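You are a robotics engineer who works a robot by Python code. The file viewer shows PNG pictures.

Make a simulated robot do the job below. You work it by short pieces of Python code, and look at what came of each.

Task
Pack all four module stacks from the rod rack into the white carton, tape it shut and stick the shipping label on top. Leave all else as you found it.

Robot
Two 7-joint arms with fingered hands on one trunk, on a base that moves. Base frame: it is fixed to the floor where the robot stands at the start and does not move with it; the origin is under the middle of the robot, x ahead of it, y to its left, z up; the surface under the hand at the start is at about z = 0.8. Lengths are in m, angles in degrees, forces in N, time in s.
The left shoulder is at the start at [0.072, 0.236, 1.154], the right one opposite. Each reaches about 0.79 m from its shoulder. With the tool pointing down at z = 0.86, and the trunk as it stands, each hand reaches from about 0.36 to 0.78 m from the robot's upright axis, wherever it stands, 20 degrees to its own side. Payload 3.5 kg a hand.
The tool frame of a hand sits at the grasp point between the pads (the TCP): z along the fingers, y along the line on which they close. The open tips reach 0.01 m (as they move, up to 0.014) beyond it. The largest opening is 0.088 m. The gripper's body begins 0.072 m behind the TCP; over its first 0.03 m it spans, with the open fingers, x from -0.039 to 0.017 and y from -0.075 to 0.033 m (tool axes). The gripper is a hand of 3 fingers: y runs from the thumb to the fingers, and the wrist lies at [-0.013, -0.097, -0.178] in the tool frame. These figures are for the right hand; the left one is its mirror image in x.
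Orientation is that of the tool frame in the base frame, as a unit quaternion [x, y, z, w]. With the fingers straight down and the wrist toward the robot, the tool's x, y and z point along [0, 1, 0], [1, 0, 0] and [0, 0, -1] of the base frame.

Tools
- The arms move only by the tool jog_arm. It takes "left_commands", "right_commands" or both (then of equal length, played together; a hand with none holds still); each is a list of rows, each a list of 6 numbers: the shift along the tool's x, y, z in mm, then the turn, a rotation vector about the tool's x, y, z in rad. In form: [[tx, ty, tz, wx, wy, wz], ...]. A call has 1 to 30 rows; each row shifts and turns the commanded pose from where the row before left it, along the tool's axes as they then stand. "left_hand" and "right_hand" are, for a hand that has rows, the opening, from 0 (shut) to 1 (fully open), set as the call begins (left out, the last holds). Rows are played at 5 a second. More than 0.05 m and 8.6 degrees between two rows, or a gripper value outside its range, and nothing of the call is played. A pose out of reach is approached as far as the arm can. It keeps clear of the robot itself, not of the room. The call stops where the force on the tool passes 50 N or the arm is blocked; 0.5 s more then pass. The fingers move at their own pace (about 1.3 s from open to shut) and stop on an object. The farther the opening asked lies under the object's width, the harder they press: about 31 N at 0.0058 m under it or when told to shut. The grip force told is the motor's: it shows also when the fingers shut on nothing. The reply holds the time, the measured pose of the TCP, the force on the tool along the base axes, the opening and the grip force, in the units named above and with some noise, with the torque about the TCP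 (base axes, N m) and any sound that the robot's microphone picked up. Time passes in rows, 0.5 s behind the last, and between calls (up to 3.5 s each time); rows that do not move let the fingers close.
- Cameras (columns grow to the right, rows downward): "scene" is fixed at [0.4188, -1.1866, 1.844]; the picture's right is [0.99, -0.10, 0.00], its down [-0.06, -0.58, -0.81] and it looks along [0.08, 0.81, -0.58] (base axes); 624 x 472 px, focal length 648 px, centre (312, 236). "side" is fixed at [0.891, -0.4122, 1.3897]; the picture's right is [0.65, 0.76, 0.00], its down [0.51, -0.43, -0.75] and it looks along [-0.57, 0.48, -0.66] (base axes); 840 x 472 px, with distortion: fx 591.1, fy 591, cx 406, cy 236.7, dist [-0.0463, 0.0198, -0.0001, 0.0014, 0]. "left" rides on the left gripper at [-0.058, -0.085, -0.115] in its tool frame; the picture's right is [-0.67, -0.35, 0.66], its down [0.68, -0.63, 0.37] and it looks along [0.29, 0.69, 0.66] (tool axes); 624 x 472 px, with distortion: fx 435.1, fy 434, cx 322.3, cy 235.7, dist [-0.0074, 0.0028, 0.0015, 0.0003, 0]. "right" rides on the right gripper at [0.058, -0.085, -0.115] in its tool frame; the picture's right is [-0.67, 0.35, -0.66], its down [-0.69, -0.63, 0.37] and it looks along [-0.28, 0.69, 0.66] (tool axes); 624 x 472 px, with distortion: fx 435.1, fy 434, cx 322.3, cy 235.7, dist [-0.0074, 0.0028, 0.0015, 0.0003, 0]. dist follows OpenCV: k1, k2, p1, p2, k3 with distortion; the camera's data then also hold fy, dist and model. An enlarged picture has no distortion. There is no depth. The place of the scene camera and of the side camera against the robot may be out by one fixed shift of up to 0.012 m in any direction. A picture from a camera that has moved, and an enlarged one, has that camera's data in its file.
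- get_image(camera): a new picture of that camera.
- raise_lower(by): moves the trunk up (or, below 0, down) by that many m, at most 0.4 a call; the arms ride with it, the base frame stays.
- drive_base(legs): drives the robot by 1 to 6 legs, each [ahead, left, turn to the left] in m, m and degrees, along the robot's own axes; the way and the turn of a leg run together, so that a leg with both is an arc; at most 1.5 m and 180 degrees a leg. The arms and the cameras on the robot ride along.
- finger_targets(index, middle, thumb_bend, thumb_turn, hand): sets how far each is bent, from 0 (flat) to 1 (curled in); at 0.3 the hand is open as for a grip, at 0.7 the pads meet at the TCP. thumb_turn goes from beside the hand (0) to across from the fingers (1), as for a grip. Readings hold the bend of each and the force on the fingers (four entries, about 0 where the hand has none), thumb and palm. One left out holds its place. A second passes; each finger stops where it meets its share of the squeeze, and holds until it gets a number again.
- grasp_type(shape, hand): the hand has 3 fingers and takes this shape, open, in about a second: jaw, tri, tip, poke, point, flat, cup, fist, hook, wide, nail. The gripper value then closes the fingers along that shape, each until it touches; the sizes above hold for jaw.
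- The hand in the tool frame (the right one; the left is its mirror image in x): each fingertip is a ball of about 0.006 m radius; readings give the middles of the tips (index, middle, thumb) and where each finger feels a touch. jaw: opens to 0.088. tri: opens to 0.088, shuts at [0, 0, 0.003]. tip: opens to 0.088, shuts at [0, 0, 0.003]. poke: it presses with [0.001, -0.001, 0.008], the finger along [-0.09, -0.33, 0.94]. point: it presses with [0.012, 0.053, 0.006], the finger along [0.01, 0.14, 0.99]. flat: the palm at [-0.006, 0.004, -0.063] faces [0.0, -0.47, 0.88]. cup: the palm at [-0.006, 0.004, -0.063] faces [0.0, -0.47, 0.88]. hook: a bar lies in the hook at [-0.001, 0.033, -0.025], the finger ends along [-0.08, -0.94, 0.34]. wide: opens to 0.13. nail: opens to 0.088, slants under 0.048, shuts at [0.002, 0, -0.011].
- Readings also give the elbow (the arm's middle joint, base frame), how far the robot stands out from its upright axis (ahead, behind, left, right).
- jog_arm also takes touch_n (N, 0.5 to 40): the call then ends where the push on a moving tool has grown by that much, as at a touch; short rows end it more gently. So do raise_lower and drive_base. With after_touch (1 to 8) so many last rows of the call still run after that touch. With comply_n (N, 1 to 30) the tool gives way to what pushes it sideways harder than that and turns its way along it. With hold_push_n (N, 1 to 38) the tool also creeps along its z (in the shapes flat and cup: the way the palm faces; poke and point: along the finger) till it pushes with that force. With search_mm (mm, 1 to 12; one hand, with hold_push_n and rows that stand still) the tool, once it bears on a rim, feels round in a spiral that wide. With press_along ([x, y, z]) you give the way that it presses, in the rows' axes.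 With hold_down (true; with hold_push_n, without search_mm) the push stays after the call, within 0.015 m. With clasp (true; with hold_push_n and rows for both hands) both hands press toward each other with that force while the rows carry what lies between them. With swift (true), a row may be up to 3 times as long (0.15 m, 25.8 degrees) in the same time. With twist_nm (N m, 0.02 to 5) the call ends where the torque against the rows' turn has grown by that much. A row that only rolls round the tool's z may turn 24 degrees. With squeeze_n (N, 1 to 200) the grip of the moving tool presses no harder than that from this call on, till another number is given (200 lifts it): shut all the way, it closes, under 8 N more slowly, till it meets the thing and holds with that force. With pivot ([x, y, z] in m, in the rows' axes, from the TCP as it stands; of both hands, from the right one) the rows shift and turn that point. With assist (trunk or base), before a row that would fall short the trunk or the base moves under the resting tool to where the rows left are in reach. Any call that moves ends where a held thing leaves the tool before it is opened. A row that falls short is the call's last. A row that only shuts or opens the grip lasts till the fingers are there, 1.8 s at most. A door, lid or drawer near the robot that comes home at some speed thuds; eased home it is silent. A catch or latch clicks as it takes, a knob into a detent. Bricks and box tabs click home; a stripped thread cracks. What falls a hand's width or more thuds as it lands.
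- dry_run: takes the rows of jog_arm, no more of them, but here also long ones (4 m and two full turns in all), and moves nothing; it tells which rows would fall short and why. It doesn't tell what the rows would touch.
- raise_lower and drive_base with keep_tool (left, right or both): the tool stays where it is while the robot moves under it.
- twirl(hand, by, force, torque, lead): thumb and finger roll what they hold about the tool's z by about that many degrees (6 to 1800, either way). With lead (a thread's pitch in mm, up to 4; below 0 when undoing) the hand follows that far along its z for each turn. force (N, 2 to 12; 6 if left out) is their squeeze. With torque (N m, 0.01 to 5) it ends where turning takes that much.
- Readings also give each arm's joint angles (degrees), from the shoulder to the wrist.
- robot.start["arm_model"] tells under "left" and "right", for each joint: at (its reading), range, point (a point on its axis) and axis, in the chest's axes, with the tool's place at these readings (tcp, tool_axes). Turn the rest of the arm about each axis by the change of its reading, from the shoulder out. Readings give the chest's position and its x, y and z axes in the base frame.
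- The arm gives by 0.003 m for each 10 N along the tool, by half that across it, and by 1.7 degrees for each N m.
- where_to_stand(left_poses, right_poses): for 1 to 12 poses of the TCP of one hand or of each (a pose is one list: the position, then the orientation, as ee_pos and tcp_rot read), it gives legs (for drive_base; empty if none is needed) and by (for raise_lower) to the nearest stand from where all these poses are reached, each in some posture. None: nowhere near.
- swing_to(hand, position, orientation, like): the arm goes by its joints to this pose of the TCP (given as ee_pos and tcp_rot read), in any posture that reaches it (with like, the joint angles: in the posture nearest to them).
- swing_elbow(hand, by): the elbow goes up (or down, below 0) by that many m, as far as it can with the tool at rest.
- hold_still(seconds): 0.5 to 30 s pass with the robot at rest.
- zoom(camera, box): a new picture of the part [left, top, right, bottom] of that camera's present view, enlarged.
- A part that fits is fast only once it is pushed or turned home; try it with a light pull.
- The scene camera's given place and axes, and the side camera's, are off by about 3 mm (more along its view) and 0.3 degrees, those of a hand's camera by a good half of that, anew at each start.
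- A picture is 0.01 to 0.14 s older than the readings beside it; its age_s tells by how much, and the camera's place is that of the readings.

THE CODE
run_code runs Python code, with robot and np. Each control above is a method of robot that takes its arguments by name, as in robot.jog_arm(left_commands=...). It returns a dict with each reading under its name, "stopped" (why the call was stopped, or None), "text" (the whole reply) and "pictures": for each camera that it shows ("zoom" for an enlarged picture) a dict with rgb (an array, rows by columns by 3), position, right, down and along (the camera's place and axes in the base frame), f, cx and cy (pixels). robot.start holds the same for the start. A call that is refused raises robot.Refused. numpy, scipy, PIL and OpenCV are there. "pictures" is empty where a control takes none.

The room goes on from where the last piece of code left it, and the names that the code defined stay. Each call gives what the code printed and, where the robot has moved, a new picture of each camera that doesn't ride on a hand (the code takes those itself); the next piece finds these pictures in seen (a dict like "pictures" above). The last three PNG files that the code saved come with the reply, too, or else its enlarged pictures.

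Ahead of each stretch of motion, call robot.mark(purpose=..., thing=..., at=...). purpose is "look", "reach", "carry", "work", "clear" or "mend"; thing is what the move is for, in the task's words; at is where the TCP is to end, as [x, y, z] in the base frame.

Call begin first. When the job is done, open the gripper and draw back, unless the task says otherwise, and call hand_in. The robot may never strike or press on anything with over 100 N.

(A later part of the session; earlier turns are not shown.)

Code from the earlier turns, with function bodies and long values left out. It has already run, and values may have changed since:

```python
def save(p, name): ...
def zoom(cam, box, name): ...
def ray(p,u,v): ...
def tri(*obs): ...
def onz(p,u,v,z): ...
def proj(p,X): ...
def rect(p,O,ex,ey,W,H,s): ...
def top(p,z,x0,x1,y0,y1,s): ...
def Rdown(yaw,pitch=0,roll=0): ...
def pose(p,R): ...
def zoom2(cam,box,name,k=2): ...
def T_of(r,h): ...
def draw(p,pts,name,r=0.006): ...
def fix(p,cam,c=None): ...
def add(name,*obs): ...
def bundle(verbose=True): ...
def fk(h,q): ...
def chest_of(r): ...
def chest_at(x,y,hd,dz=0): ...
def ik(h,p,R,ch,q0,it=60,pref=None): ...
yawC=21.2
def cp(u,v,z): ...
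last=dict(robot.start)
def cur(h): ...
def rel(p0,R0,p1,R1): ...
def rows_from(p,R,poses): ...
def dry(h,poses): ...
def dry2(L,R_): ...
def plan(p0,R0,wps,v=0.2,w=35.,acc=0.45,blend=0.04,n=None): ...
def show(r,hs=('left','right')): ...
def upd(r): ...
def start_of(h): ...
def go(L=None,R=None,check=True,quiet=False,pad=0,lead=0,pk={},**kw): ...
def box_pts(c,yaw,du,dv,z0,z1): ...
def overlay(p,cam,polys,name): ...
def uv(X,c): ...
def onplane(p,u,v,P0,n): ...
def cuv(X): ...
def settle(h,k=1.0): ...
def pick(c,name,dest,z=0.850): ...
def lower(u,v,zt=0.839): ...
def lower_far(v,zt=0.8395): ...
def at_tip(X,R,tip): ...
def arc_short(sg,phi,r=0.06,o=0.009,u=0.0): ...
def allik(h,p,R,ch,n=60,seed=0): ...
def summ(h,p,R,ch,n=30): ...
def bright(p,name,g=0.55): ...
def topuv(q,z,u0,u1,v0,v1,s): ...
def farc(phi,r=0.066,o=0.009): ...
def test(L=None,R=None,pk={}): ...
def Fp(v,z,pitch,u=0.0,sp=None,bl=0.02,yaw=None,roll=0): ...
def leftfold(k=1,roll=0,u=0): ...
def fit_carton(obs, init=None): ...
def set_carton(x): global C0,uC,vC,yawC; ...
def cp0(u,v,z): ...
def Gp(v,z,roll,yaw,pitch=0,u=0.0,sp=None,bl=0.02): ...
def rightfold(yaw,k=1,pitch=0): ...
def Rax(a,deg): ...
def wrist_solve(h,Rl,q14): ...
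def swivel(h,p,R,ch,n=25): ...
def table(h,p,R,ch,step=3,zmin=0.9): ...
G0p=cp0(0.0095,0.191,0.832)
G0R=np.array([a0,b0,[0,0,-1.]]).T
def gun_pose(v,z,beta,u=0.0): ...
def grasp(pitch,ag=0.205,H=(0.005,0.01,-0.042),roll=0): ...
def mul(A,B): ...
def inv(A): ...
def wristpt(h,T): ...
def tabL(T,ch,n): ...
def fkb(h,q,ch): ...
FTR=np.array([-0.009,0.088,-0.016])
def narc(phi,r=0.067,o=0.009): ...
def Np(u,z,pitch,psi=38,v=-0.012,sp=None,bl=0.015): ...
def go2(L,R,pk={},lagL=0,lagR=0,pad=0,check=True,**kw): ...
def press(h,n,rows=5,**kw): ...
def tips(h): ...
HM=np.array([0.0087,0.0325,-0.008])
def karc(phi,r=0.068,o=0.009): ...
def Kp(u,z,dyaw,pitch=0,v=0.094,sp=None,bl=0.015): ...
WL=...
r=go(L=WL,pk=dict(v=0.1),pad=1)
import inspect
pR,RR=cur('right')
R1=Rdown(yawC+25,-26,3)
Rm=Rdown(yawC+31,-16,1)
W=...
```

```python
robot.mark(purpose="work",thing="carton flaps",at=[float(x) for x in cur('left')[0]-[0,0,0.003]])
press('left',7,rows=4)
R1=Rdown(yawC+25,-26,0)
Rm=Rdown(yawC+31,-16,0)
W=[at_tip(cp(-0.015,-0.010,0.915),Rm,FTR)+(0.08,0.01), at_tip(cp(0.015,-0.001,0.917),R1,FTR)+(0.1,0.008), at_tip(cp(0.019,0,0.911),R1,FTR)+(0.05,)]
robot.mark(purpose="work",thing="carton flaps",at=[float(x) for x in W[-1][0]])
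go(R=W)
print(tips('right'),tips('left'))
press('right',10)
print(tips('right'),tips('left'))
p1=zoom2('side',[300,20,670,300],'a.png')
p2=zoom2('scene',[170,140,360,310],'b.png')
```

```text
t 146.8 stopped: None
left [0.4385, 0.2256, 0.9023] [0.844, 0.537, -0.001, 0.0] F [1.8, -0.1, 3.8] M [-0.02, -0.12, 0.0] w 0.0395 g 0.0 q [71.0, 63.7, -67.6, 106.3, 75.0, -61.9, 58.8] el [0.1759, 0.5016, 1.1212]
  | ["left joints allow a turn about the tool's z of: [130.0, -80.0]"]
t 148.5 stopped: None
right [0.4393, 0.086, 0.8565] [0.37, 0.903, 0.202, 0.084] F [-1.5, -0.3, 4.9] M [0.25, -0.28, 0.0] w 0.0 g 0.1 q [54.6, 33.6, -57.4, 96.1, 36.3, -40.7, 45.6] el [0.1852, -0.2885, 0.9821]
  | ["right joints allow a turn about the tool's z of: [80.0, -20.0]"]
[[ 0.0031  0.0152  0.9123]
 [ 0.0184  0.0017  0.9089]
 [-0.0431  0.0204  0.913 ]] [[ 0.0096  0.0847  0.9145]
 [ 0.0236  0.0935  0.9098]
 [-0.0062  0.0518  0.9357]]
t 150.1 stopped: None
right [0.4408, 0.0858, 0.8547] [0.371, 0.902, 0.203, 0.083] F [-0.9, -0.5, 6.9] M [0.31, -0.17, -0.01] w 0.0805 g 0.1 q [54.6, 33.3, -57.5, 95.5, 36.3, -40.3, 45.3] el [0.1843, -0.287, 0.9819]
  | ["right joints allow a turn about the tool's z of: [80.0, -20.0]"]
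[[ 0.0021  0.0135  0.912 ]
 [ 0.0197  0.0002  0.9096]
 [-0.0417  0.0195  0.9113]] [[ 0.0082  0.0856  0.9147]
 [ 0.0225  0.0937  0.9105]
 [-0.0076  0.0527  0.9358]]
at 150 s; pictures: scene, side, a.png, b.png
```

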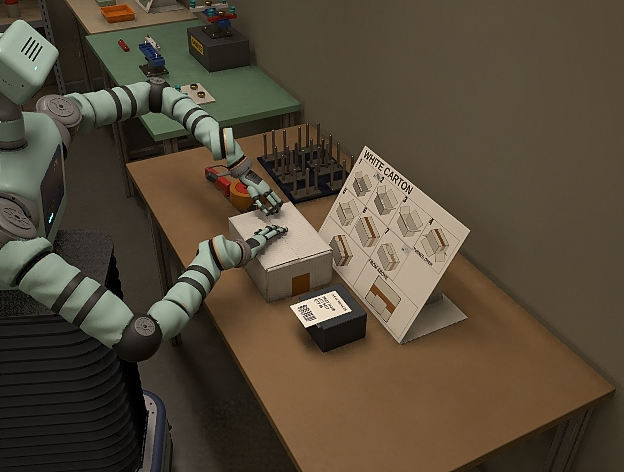

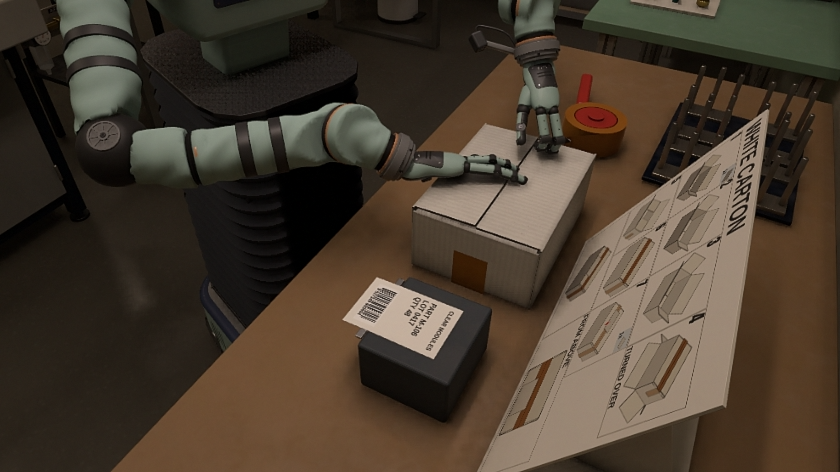

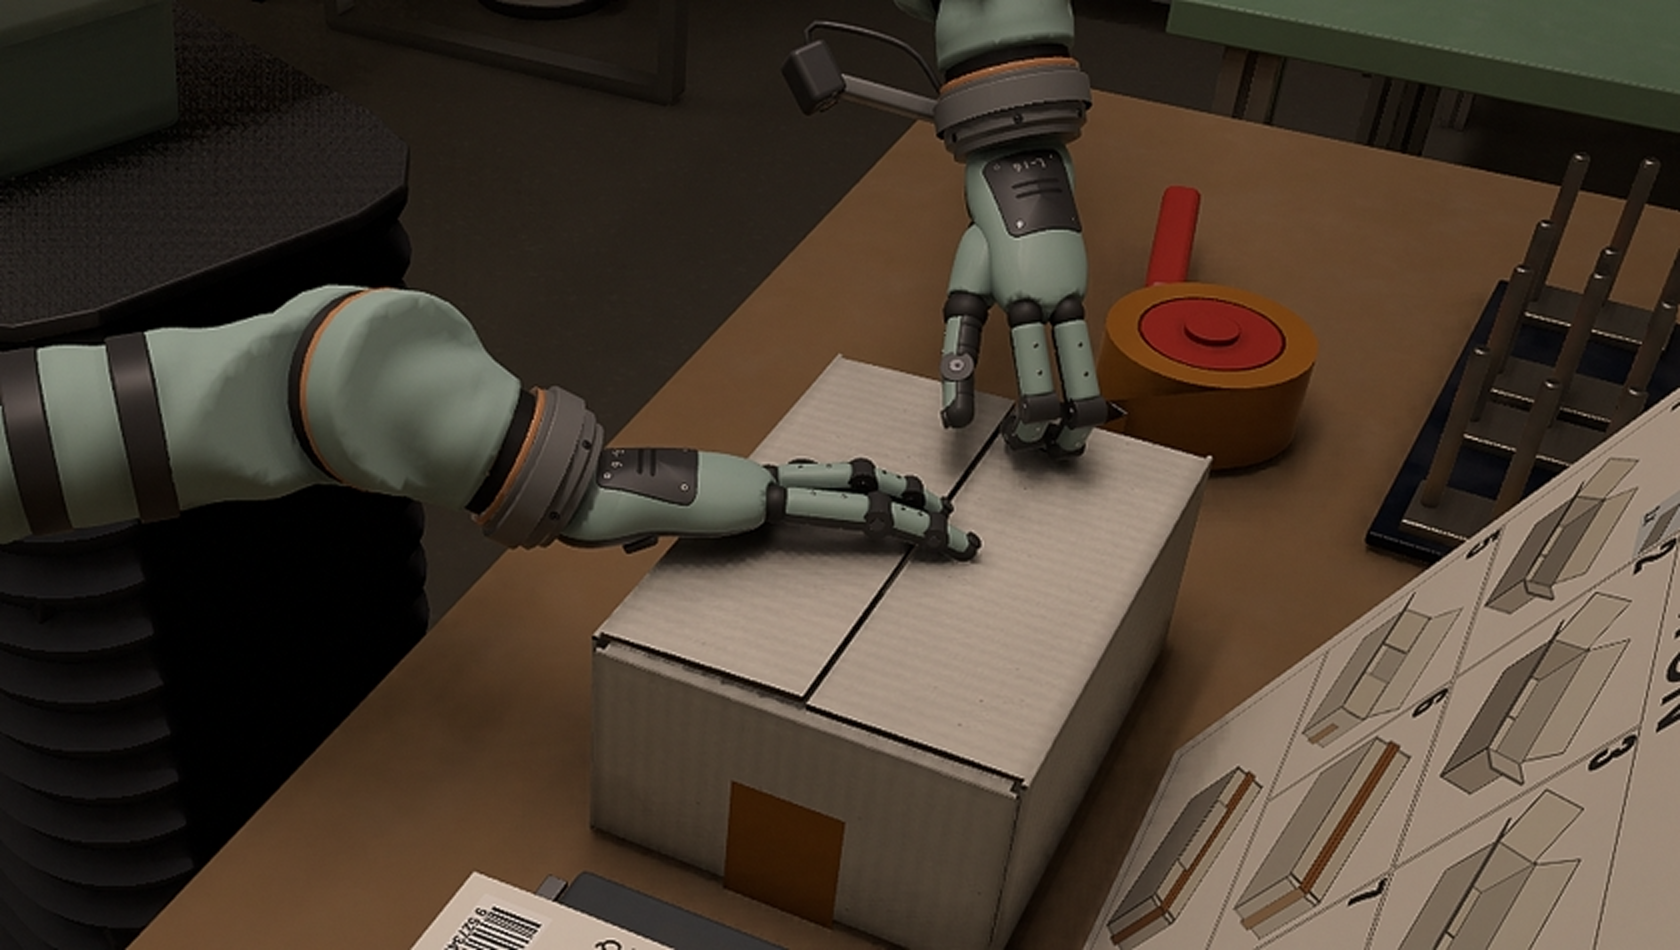

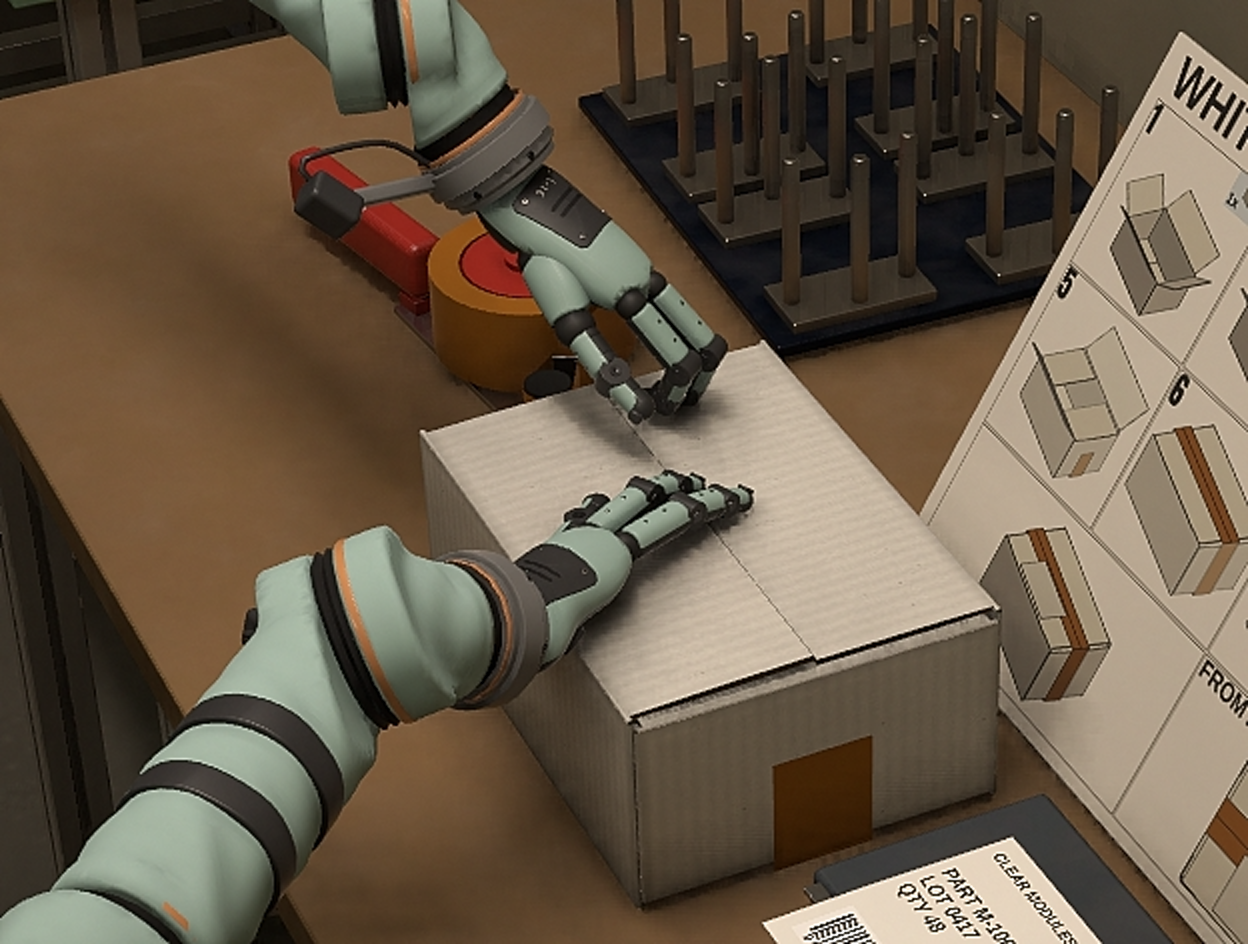

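```python
print(last['left_bend'],last['left_fingertips'],last['left_gripper_width'],last['left_shape'])
pa=zoom2('side',[490,50,630,165],'a.png')
pb=zoom2('scene',[225,160,295,220],'b.png')
pc=zoom2('left',[0,0,624,472],'c.png')
print(pa['rgb'].shape,pb['rgb'].shape)
```

```text
[0.6, 0.53, 0.75, 0.14] [[-0.0069, 0.0271, -0.0136], [0.009, 0.0314, -0.0093], [-0.0412, 0.0395, -0.0348]] 0.0395 hook
(950, 1680, 3) (944, 1248, 3)
at 150 s; pictures: a.png, b.png, c.png
```

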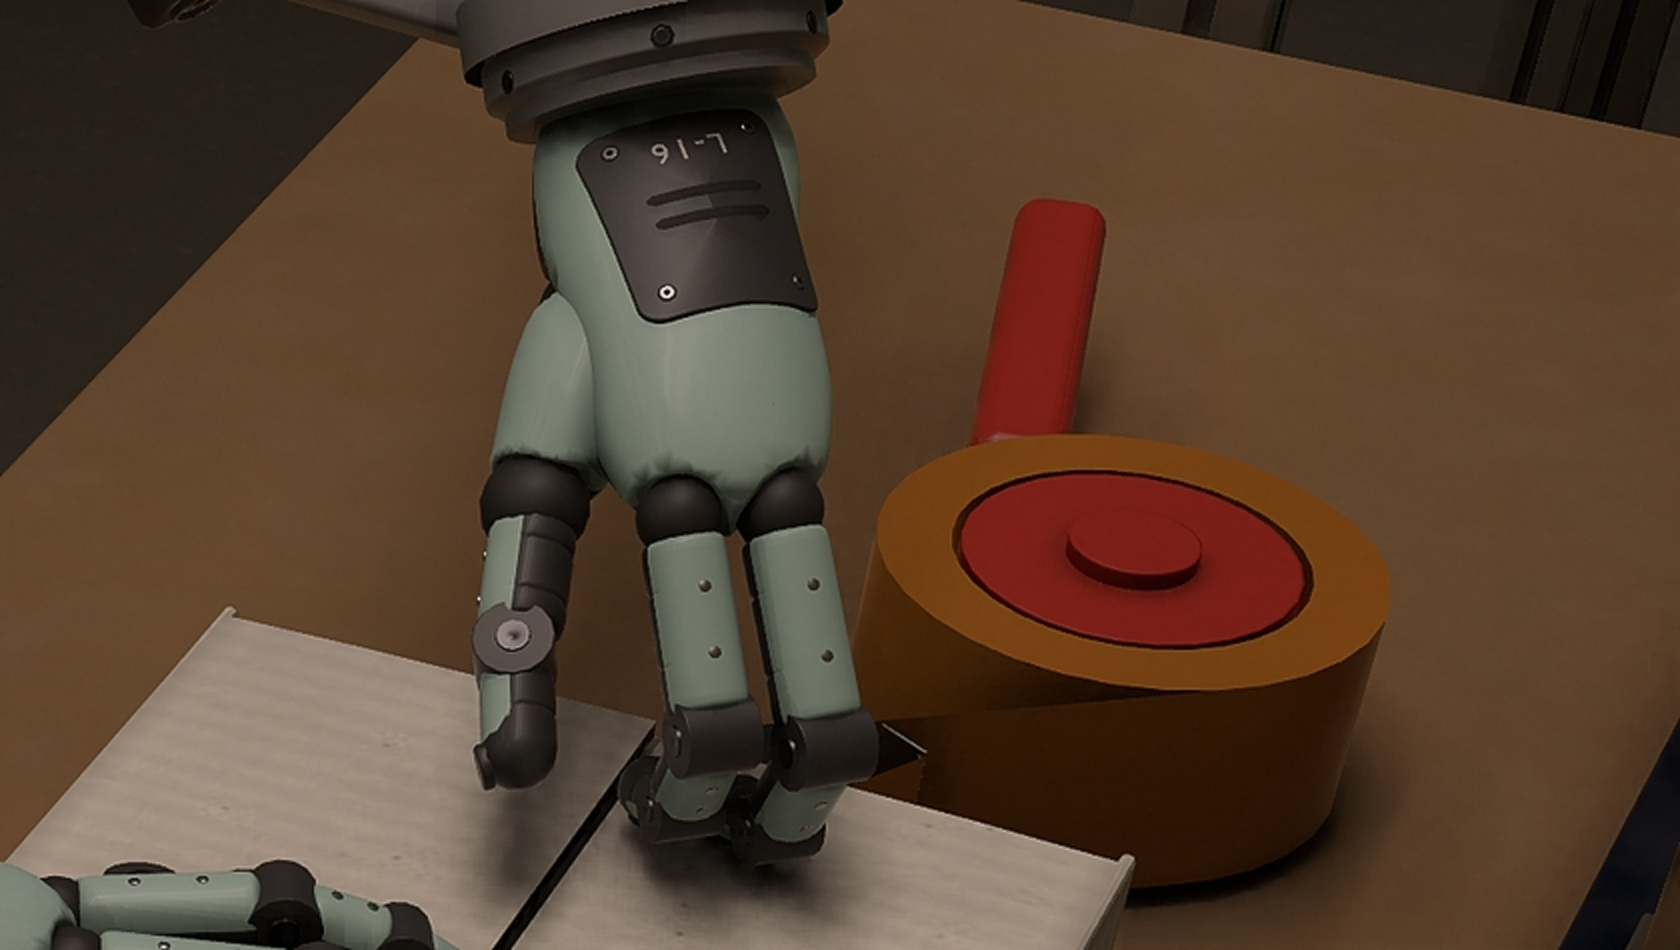

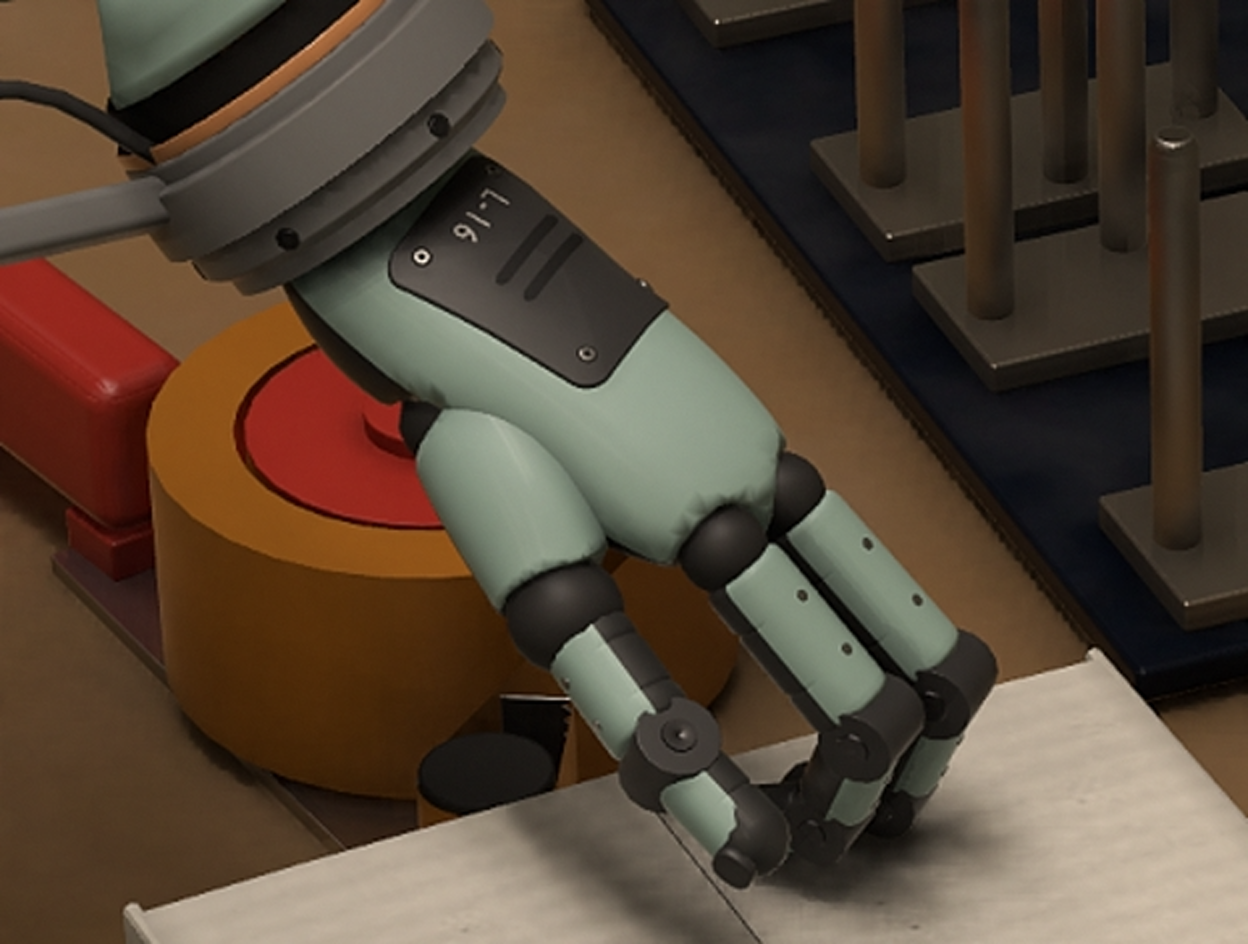

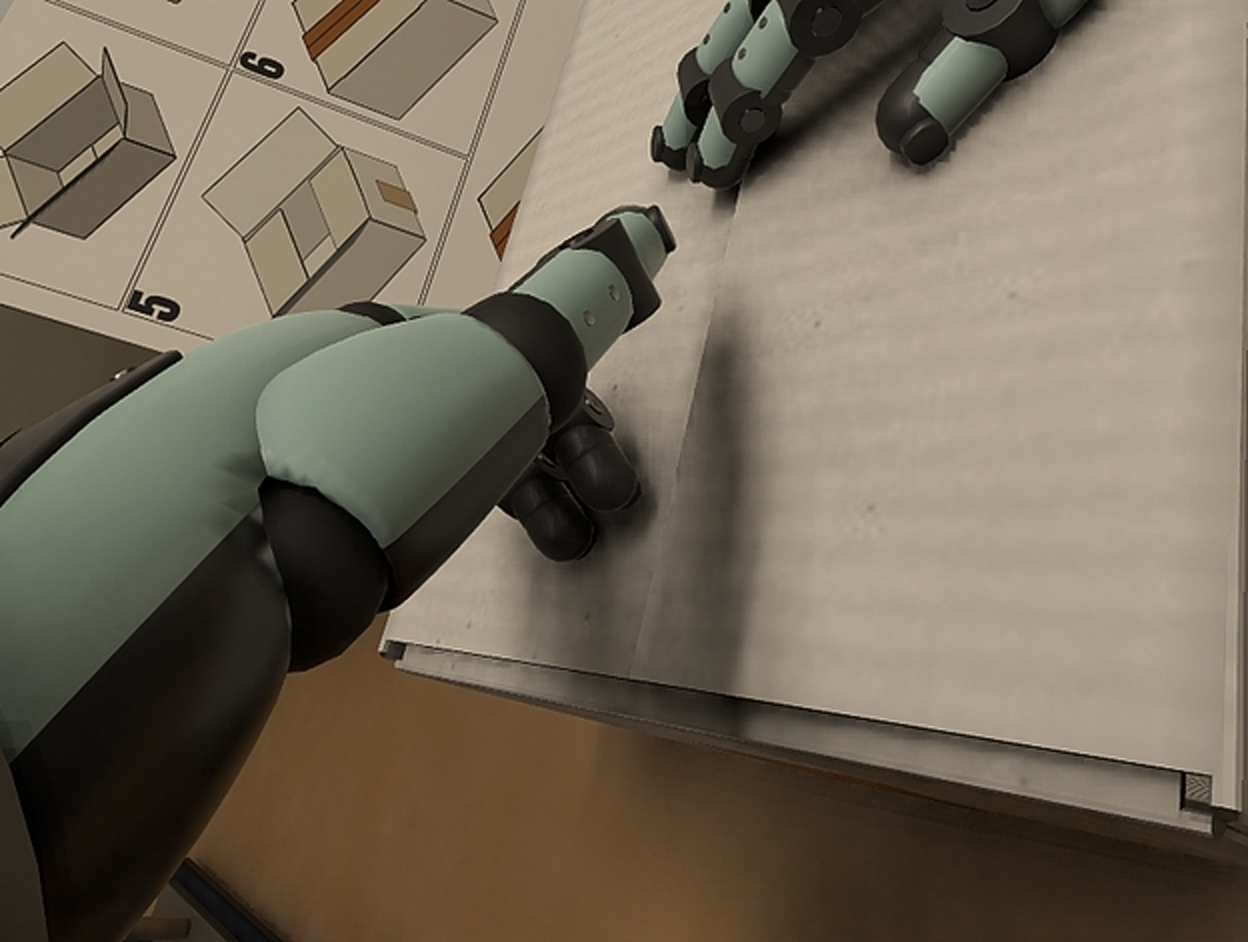

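```python
qa=fix(pa,'side'); qb=fix(pb,'scene')
pL,RL=cur('left')
pts={'iMCP':((681,512),(722,545)),'mMCP':((783,507),(788,488)),'iPIP':((715,740),(873,730)),'mPIP':((828,747),(952,685)),'iDIP':((682,815),(832,825)),'mDIP':((780,832),(905,800)),'tMCP':((535,500),(563,612)),'tIP':((520,640),(668,760)),'ttip':((520,752),(755,845)),'tCMC':((575,320),(435,430))}
J={}
for k,(a,b) in pts.items():
    X,e=tri((qa,*a),(qb,*b)); J[k]=RL.T@(X-pL); print(k,J[k].round(4),e.round(4))
ft=np.array(last['left_fingertips'])
for f,i in (('i',0),('m',1)):
    ch=[J[f+'MCP'],J[f+'PIP'],J[f+'DIP'],ft[i]]
    print(f,[(round(np.linalg.norm(ch[j+1]-ch[j]),4),round(np.degrees(np.arctan2((ch[j+1]-ch[j])[1],(ch[j+1]-ch[j])[2])),1)) for j in range(3)])
```

```text
iMCP [-0.01    0.0243 -0.0676] [0.0001 0.0001]
mMCP [ 0.0066  0.0291 -0.0691] [0.0003 0.0003]
iPIP [-0.0104  0.0493 -0.0377] [0. 0.]
mPIP [ 0.0074  0.056  -0.0371] [0.0002 0.0002]
iDIP [-0.0093  0.0409 -0.017 ] [0.0001 0.0001]
mDIP [ 0.0066  0.0472 -0.0139] [0.0008 0.0008]
tMCP [-0.0269  0.0035 -0.061 ] [0.0002 0.0002]
tIP [-0.0376  0.025  -0.0457] [0.0016 0.0016]
ttip [-0.0431  0.0418 -0.0354] [0.0007 0.0007]
tCMC [-0.009  -0.0254 -0.0785] [0. 0.]
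i [(np.float64(0.039), np.float64(39.9)), (np.float64(0.0223), np.float64(-22.0)), (np.float64(0.0145), np.float64(-76.3))]
m [(np.float64(0.0418), np.float64(40.0)), (np.float64(0.0247), np.float64(-20.7)), (np.float64(0.0167), np.float64(-73.7))]
at 150 s; pictures: none, as the robot has not moved
```

```python
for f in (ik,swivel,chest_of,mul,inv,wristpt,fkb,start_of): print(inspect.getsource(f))
print([ (j['range']) for j in robot.start['arm_model']['left']['joints']] if 'joints' in robot.start['arm_model']['left'] else robot.start['arm_model']['left'])
ch=chest_of(last)
for pitch in (0,10):
    T=grasp(pitch,0.2,H=(0,0.004,-0.043))
    print('pitch',pitch)
    for name,G in (('pick',(G0p,G0R)),('start85',gun_pose(-0.135,0.86,85)),('start70',gun_pose(-0.135,0.86,70)),('top',gun_pose(0,0.918,78)),('edge',gun_pose(0.12,0.918,60)),('wall',gun_pose(0.135,0.86,38)),('cut',gun_pose(0.15,0.86,70))):
        p,R=mul(G,T); print(' ',name,p.round(3)); table('left',p,R,ch,step=4)
```

```text
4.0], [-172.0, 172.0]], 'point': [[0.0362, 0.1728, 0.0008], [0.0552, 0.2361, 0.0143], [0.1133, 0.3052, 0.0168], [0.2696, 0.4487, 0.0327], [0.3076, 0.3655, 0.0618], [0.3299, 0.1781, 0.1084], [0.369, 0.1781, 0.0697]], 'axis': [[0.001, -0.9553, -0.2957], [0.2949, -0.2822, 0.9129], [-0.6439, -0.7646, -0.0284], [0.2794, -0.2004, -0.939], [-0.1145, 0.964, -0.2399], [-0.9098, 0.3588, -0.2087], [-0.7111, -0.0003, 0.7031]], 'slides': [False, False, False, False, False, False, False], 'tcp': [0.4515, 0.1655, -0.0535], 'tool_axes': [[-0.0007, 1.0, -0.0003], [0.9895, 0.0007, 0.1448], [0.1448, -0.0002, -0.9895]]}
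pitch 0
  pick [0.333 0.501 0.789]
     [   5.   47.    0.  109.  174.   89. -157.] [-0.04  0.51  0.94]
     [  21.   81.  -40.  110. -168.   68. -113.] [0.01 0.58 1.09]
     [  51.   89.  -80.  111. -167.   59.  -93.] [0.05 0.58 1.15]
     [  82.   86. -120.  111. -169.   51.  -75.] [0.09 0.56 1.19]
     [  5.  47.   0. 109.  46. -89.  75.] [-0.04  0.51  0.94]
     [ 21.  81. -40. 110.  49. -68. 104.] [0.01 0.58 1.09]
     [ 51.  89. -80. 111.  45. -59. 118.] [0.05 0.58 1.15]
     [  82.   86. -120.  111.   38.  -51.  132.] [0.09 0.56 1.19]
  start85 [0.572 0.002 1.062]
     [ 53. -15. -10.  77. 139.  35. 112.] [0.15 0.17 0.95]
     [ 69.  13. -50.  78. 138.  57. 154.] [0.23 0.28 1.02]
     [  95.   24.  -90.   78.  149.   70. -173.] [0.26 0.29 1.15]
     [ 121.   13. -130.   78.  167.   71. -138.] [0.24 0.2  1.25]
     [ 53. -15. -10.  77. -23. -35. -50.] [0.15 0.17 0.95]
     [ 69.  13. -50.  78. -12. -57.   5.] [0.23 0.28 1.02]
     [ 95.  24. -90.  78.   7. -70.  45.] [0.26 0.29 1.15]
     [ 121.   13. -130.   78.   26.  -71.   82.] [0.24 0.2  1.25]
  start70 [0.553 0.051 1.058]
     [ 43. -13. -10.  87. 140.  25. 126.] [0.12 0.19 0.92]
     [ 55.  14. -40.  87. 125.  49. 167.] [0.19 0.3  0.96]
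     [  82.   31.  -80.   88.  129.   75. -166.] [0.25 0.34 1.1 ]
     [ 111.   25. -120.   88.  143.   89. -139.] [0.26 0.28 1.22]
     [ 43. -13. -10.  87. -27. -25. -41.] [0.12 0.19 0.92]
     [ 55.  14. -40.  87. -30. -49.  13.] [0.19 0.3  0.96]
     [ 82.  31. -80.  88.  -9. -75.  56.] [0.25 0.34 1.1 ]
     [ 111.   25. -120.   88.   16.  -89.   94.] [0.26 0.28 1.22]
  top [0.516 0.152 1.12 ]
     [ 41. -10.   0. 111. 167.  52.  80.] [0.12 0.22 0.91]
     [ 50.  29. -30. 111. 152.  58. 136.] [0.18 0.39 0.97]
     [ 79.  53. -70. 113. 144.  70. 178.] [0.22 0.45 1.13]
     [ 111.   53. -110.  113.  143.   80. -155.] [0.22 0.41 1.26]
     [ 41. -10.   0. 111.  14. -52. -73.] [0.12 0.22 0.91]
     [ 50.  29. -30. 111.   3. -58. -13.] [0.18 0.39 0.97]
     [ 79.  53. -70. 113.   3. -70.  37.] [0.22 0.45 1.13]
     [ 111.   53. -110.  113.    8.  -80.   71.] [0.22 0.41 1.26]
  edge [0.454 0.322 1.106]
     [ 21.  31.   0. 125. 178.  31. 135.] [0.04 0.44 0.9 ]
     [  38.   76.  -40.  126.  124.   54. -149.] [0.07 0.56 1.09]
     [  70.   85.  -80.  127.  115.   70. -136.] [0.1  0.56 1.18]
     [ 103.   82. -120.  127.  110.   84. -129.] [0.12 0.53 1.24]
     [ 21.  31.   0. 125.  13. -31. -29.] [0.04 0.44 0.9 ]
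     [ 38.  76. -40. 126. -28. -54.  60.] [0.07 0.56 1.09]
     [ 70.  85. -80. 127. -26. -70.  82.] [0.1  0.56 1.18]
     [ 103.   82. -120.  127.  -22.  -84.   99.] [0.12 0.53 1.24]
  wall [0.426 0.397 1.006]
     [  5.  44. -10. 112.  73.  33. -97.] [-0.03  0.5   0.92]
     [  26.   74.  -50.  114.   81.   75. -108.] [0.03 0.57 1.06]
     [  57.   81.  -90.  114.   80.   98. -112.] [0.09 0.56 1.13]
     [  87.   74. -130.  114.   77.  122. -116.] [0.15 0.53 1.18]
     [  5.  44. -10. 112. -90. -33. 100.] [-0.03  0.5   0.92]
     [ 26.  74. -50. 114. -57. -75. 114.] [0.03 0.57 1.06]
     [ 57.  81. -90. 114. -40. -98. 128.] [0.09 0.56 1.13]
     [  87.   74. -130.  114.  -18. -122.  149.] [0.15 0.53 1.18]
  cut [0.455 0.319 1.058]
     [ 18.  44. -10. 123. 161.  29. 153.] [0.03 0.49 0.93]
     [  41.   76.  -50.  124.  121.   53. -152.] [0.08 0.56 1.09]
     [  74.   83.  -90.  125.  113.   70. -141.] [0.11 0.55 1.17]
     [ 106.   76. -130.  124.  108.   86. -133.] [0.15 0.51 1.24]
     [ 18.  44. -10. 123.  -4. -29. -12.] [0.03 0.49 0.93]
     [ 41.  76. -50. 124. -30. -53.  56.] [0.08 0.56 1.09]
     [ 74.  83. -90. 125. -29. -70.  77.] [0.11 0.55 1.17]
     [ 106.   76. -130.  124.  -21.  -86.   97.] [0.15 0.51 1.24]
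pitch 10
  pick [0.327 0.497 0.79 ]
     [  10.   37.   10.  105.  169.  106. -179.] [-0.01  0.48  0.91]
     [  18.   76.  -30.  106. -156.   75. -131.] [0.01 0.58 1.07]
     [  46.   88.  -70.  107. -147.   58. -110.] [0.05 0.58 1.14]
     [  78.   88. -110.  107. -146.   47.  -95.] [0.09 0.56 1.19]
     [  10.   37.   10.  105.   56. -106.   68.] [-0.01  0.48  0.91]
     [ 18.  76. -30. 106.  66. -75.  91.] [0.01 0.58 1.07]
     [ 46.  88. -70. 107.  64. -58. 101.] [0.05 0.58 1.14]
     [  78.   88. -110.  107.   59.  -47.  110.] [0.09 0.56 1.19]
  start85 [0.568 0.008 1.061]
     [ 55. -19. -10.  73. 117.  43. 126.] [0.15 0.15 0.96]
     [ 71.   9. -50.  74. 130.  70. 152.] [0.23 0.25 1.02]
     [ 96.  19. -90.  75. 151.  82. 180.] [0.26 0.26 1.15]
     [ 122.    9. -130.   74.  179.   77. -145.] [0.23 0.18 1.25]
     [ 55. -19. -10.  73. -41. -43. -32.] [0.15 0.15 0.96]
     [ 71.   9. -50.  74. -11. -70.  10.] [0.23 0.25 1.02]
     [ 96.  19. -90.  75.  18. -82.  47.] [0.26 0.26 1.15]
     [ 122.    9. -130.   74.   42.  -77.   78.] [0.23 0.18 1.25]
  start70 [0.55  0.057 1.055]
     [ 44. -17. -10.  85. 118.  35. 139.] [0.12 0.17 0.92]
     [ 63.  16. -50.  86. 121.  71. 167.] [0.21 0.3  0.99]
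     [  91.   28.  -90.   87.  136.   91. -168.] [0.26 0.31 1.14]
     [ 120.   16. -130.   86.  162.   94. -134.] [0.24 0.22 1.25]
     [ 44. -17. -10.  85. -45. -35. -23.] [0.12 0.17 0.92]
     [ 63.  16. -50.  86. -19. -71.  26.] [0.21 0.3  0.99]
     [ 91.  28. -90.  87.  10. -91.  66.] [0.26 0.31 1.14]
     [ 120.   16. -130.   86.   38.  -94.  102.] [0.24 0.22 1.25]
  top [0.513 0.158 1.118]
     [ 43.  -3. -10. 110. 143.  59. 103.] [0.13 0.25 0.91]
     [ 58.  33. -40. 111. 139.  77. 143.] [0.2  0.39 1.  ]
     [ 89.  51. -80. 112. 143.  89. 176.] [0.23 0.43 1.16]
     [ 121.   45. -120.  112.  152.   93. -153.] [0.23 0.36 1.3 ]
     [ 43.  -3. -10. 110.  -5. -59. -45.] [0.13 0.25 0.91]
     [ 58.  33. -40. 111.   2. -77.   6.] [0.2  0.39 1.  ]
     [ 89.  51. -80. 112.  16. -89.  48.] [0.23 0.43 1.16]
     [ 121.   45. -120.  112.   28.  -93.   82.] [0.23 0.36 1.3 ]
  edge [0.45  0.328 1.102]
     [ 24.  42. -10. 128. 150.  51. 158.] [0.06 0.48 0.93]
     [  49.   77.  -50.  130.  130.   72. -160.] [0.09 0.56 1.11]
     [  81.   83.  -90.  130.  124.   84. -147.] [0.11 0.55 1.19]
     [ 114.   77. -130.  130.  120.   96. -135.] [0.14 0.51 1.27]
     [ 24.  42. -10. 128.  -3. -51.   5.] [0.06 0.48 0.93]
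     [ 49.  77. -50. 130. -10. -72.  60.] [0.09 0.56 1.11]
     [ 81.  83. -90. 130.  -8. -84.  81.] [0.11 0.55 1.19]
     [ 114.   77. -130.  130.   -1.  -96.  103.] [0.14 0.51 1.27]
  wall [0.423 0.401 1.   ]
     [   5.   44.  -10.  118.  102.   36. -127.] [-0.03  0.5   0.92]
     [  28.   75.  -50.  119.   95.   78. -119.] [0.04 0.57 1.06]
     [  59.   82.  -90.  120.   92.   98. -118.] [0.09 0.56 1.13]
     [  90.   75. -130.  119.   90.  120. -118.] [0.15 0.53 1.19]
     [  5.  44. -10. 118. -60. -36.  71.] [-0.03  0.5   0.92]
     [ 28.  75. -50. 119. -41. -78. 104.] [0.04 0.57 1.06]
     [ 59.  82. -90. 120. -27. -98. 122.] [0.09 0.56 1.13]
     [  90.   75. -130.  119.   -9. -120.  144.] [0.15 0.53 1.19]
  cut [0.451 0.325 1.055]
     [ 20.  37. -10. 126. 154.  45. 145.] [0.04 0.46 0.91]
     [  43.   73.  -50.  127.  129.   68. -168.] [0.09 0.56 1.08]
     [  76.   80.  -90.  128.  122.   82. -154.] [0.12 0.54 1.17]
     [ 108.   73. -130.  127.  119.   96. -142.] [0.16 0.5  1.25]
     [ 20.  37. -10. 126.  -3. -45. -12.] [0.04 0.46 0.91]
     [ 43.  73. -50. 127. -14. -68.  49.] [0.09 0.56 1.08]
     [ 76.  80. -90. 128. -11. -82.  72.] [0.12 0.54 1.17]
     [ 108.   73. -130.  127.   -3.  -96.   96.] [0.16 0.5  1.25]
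at 150 s; pictures: none, as the robot has not moved
```

```python
gun0=(np.array(G0p),np.array(G0R))
def g0(a,b,z): 
    X=gun0[0]+gun0[1]@np.array([a,b,0]); X[2]=z; return X
print(gun0)
pL,RL=cur('left')
Rg=Rdown(32.3,5)
W=[(pL+[-0.003,0.004,0.03],RL,0.15,0.025),(g0(0.203,0.061,0.885),Rg,0.25)]
robot.mark(purpose="reach",thing="tape gun",at=[float(x) for x in W[-1][0]])
go(L=W,pk=dict(v=0.25,w=40))
r=upd(robot.finger_targets(index=0.79,middle=0.79,thumb_bend=0.05,thumb_turn=1.0,hand='left')); print(r['text'])
pa=zoom2('side',[520,20,660,135],'a.png')
pb=zoom2('scene',[180,135,260,205],'b.png')
pc=zoom2('left',[0,0,624,472],'c.png')
```

```text
(array([0.4153, 0.3165, 0.832 ]), array([[-0.5348,  0.845 ,  0.    ],
       [ 0.845 ,  0.5348,  0.    ],
       [ 0.    , -0.    , -1.    ]]))
t 152.8 stopped: None
left [0.3572, 0.5226, 0.882] [0.48, 0.876, -0.04, -0.022] F [0.3, -0.4, -0.2] M [-0.02, 0.01, -0.01] w 0.0401 g 0.1 q [53.9, 96.5, -66.6, 109.4, 73.9, -62.7, 94.8] el [0.0388, 0.5826, 1.1866]
  | ["left joints allow a turn about the tool's z of: [30.0, -70.0]"]
time: 154.8
left_ee_pos: [0.3584, 0.5218, 0.8819]
left_tcp_rot: [0.481, 0.875, -0.039, -0.023]
left_force: [0.4, -0.4, 0.6]
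left_mean force: [0.04, -0.05, 0.09]
left_moment: [0.02, 0.0, 0.02]
left_gripper_width: 0.0529
left_grasp_force: 0.1
left_shape: fingers
left_bend: [0.79, 0.79, 0.06, 0.64]
left_finger forces: [0.1, 0.0, 0.0, 0.0, 0.0, 0.1]
left_fingertips: [[-0.0042, -0.009, -0.0098], [0.0078, -0.0073, -0.0125], [-0.0442, -0.0627, -0.0149]]
left_joint angles: [54.0, 96.4, -66.6, 109.5, 74.1, -62.9, 94.9]
left_elbow: [0.0404, 0.585, 1.1881]
right_ee_pos: [0.4403, 0.0875, 0.8539]
right_tcp_rot: [0.372, 0.901, 0.205, 0.084]
right_force: [0.6, 0.4, 11.1]
right_mean force: [0.49, -0.48, 10.06]
right_still pressing with: 10
right_moment: [0.52, -0.37, -0.07]
right_gripper_width: 0.0806
right_grasp_force: 0.1
right_shape: flat
right_bend: [0.01, 0.0, 0.32, 0.01]
right_finger forces: [3.6, 5.0, 0.0, 0.0, 2.3, 0.0]
right_fingertips: [[0.0095, 0.0812, -0.0211], [-0.0088, 0.0887, -0.0166], [0.0338, 0.0481, -0.0387]]
right_touch: [[0.0101, 0.0783, -0.0185], [-0.0094, 0.0876, -0.0132], [0.0346, 0.0447, -0.0352]]
right_joint angles: [54.1, 33.3, -57.2, 95.8, 35.5, -40.1, 45.5]
right_elbow: [0.1865, -0.2882, 0.9806]
trunk travel left (down, up): [-0.225, 0.229]
robot x, y, heading: [-0.1055, 0.0554, 0.2]
stands out: [0.619, 0.25, 0.598, 0.411]
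chest position: [-0.096, 0.056, 1.1483]
chest axes: [[0.99, -0.0001, -0.1409], [0.0, 1.0, -0.001], [0.1409, 0.001, 0.99]]
at 155 s; pictures: scene, side, a.png, b.png, c.png
```

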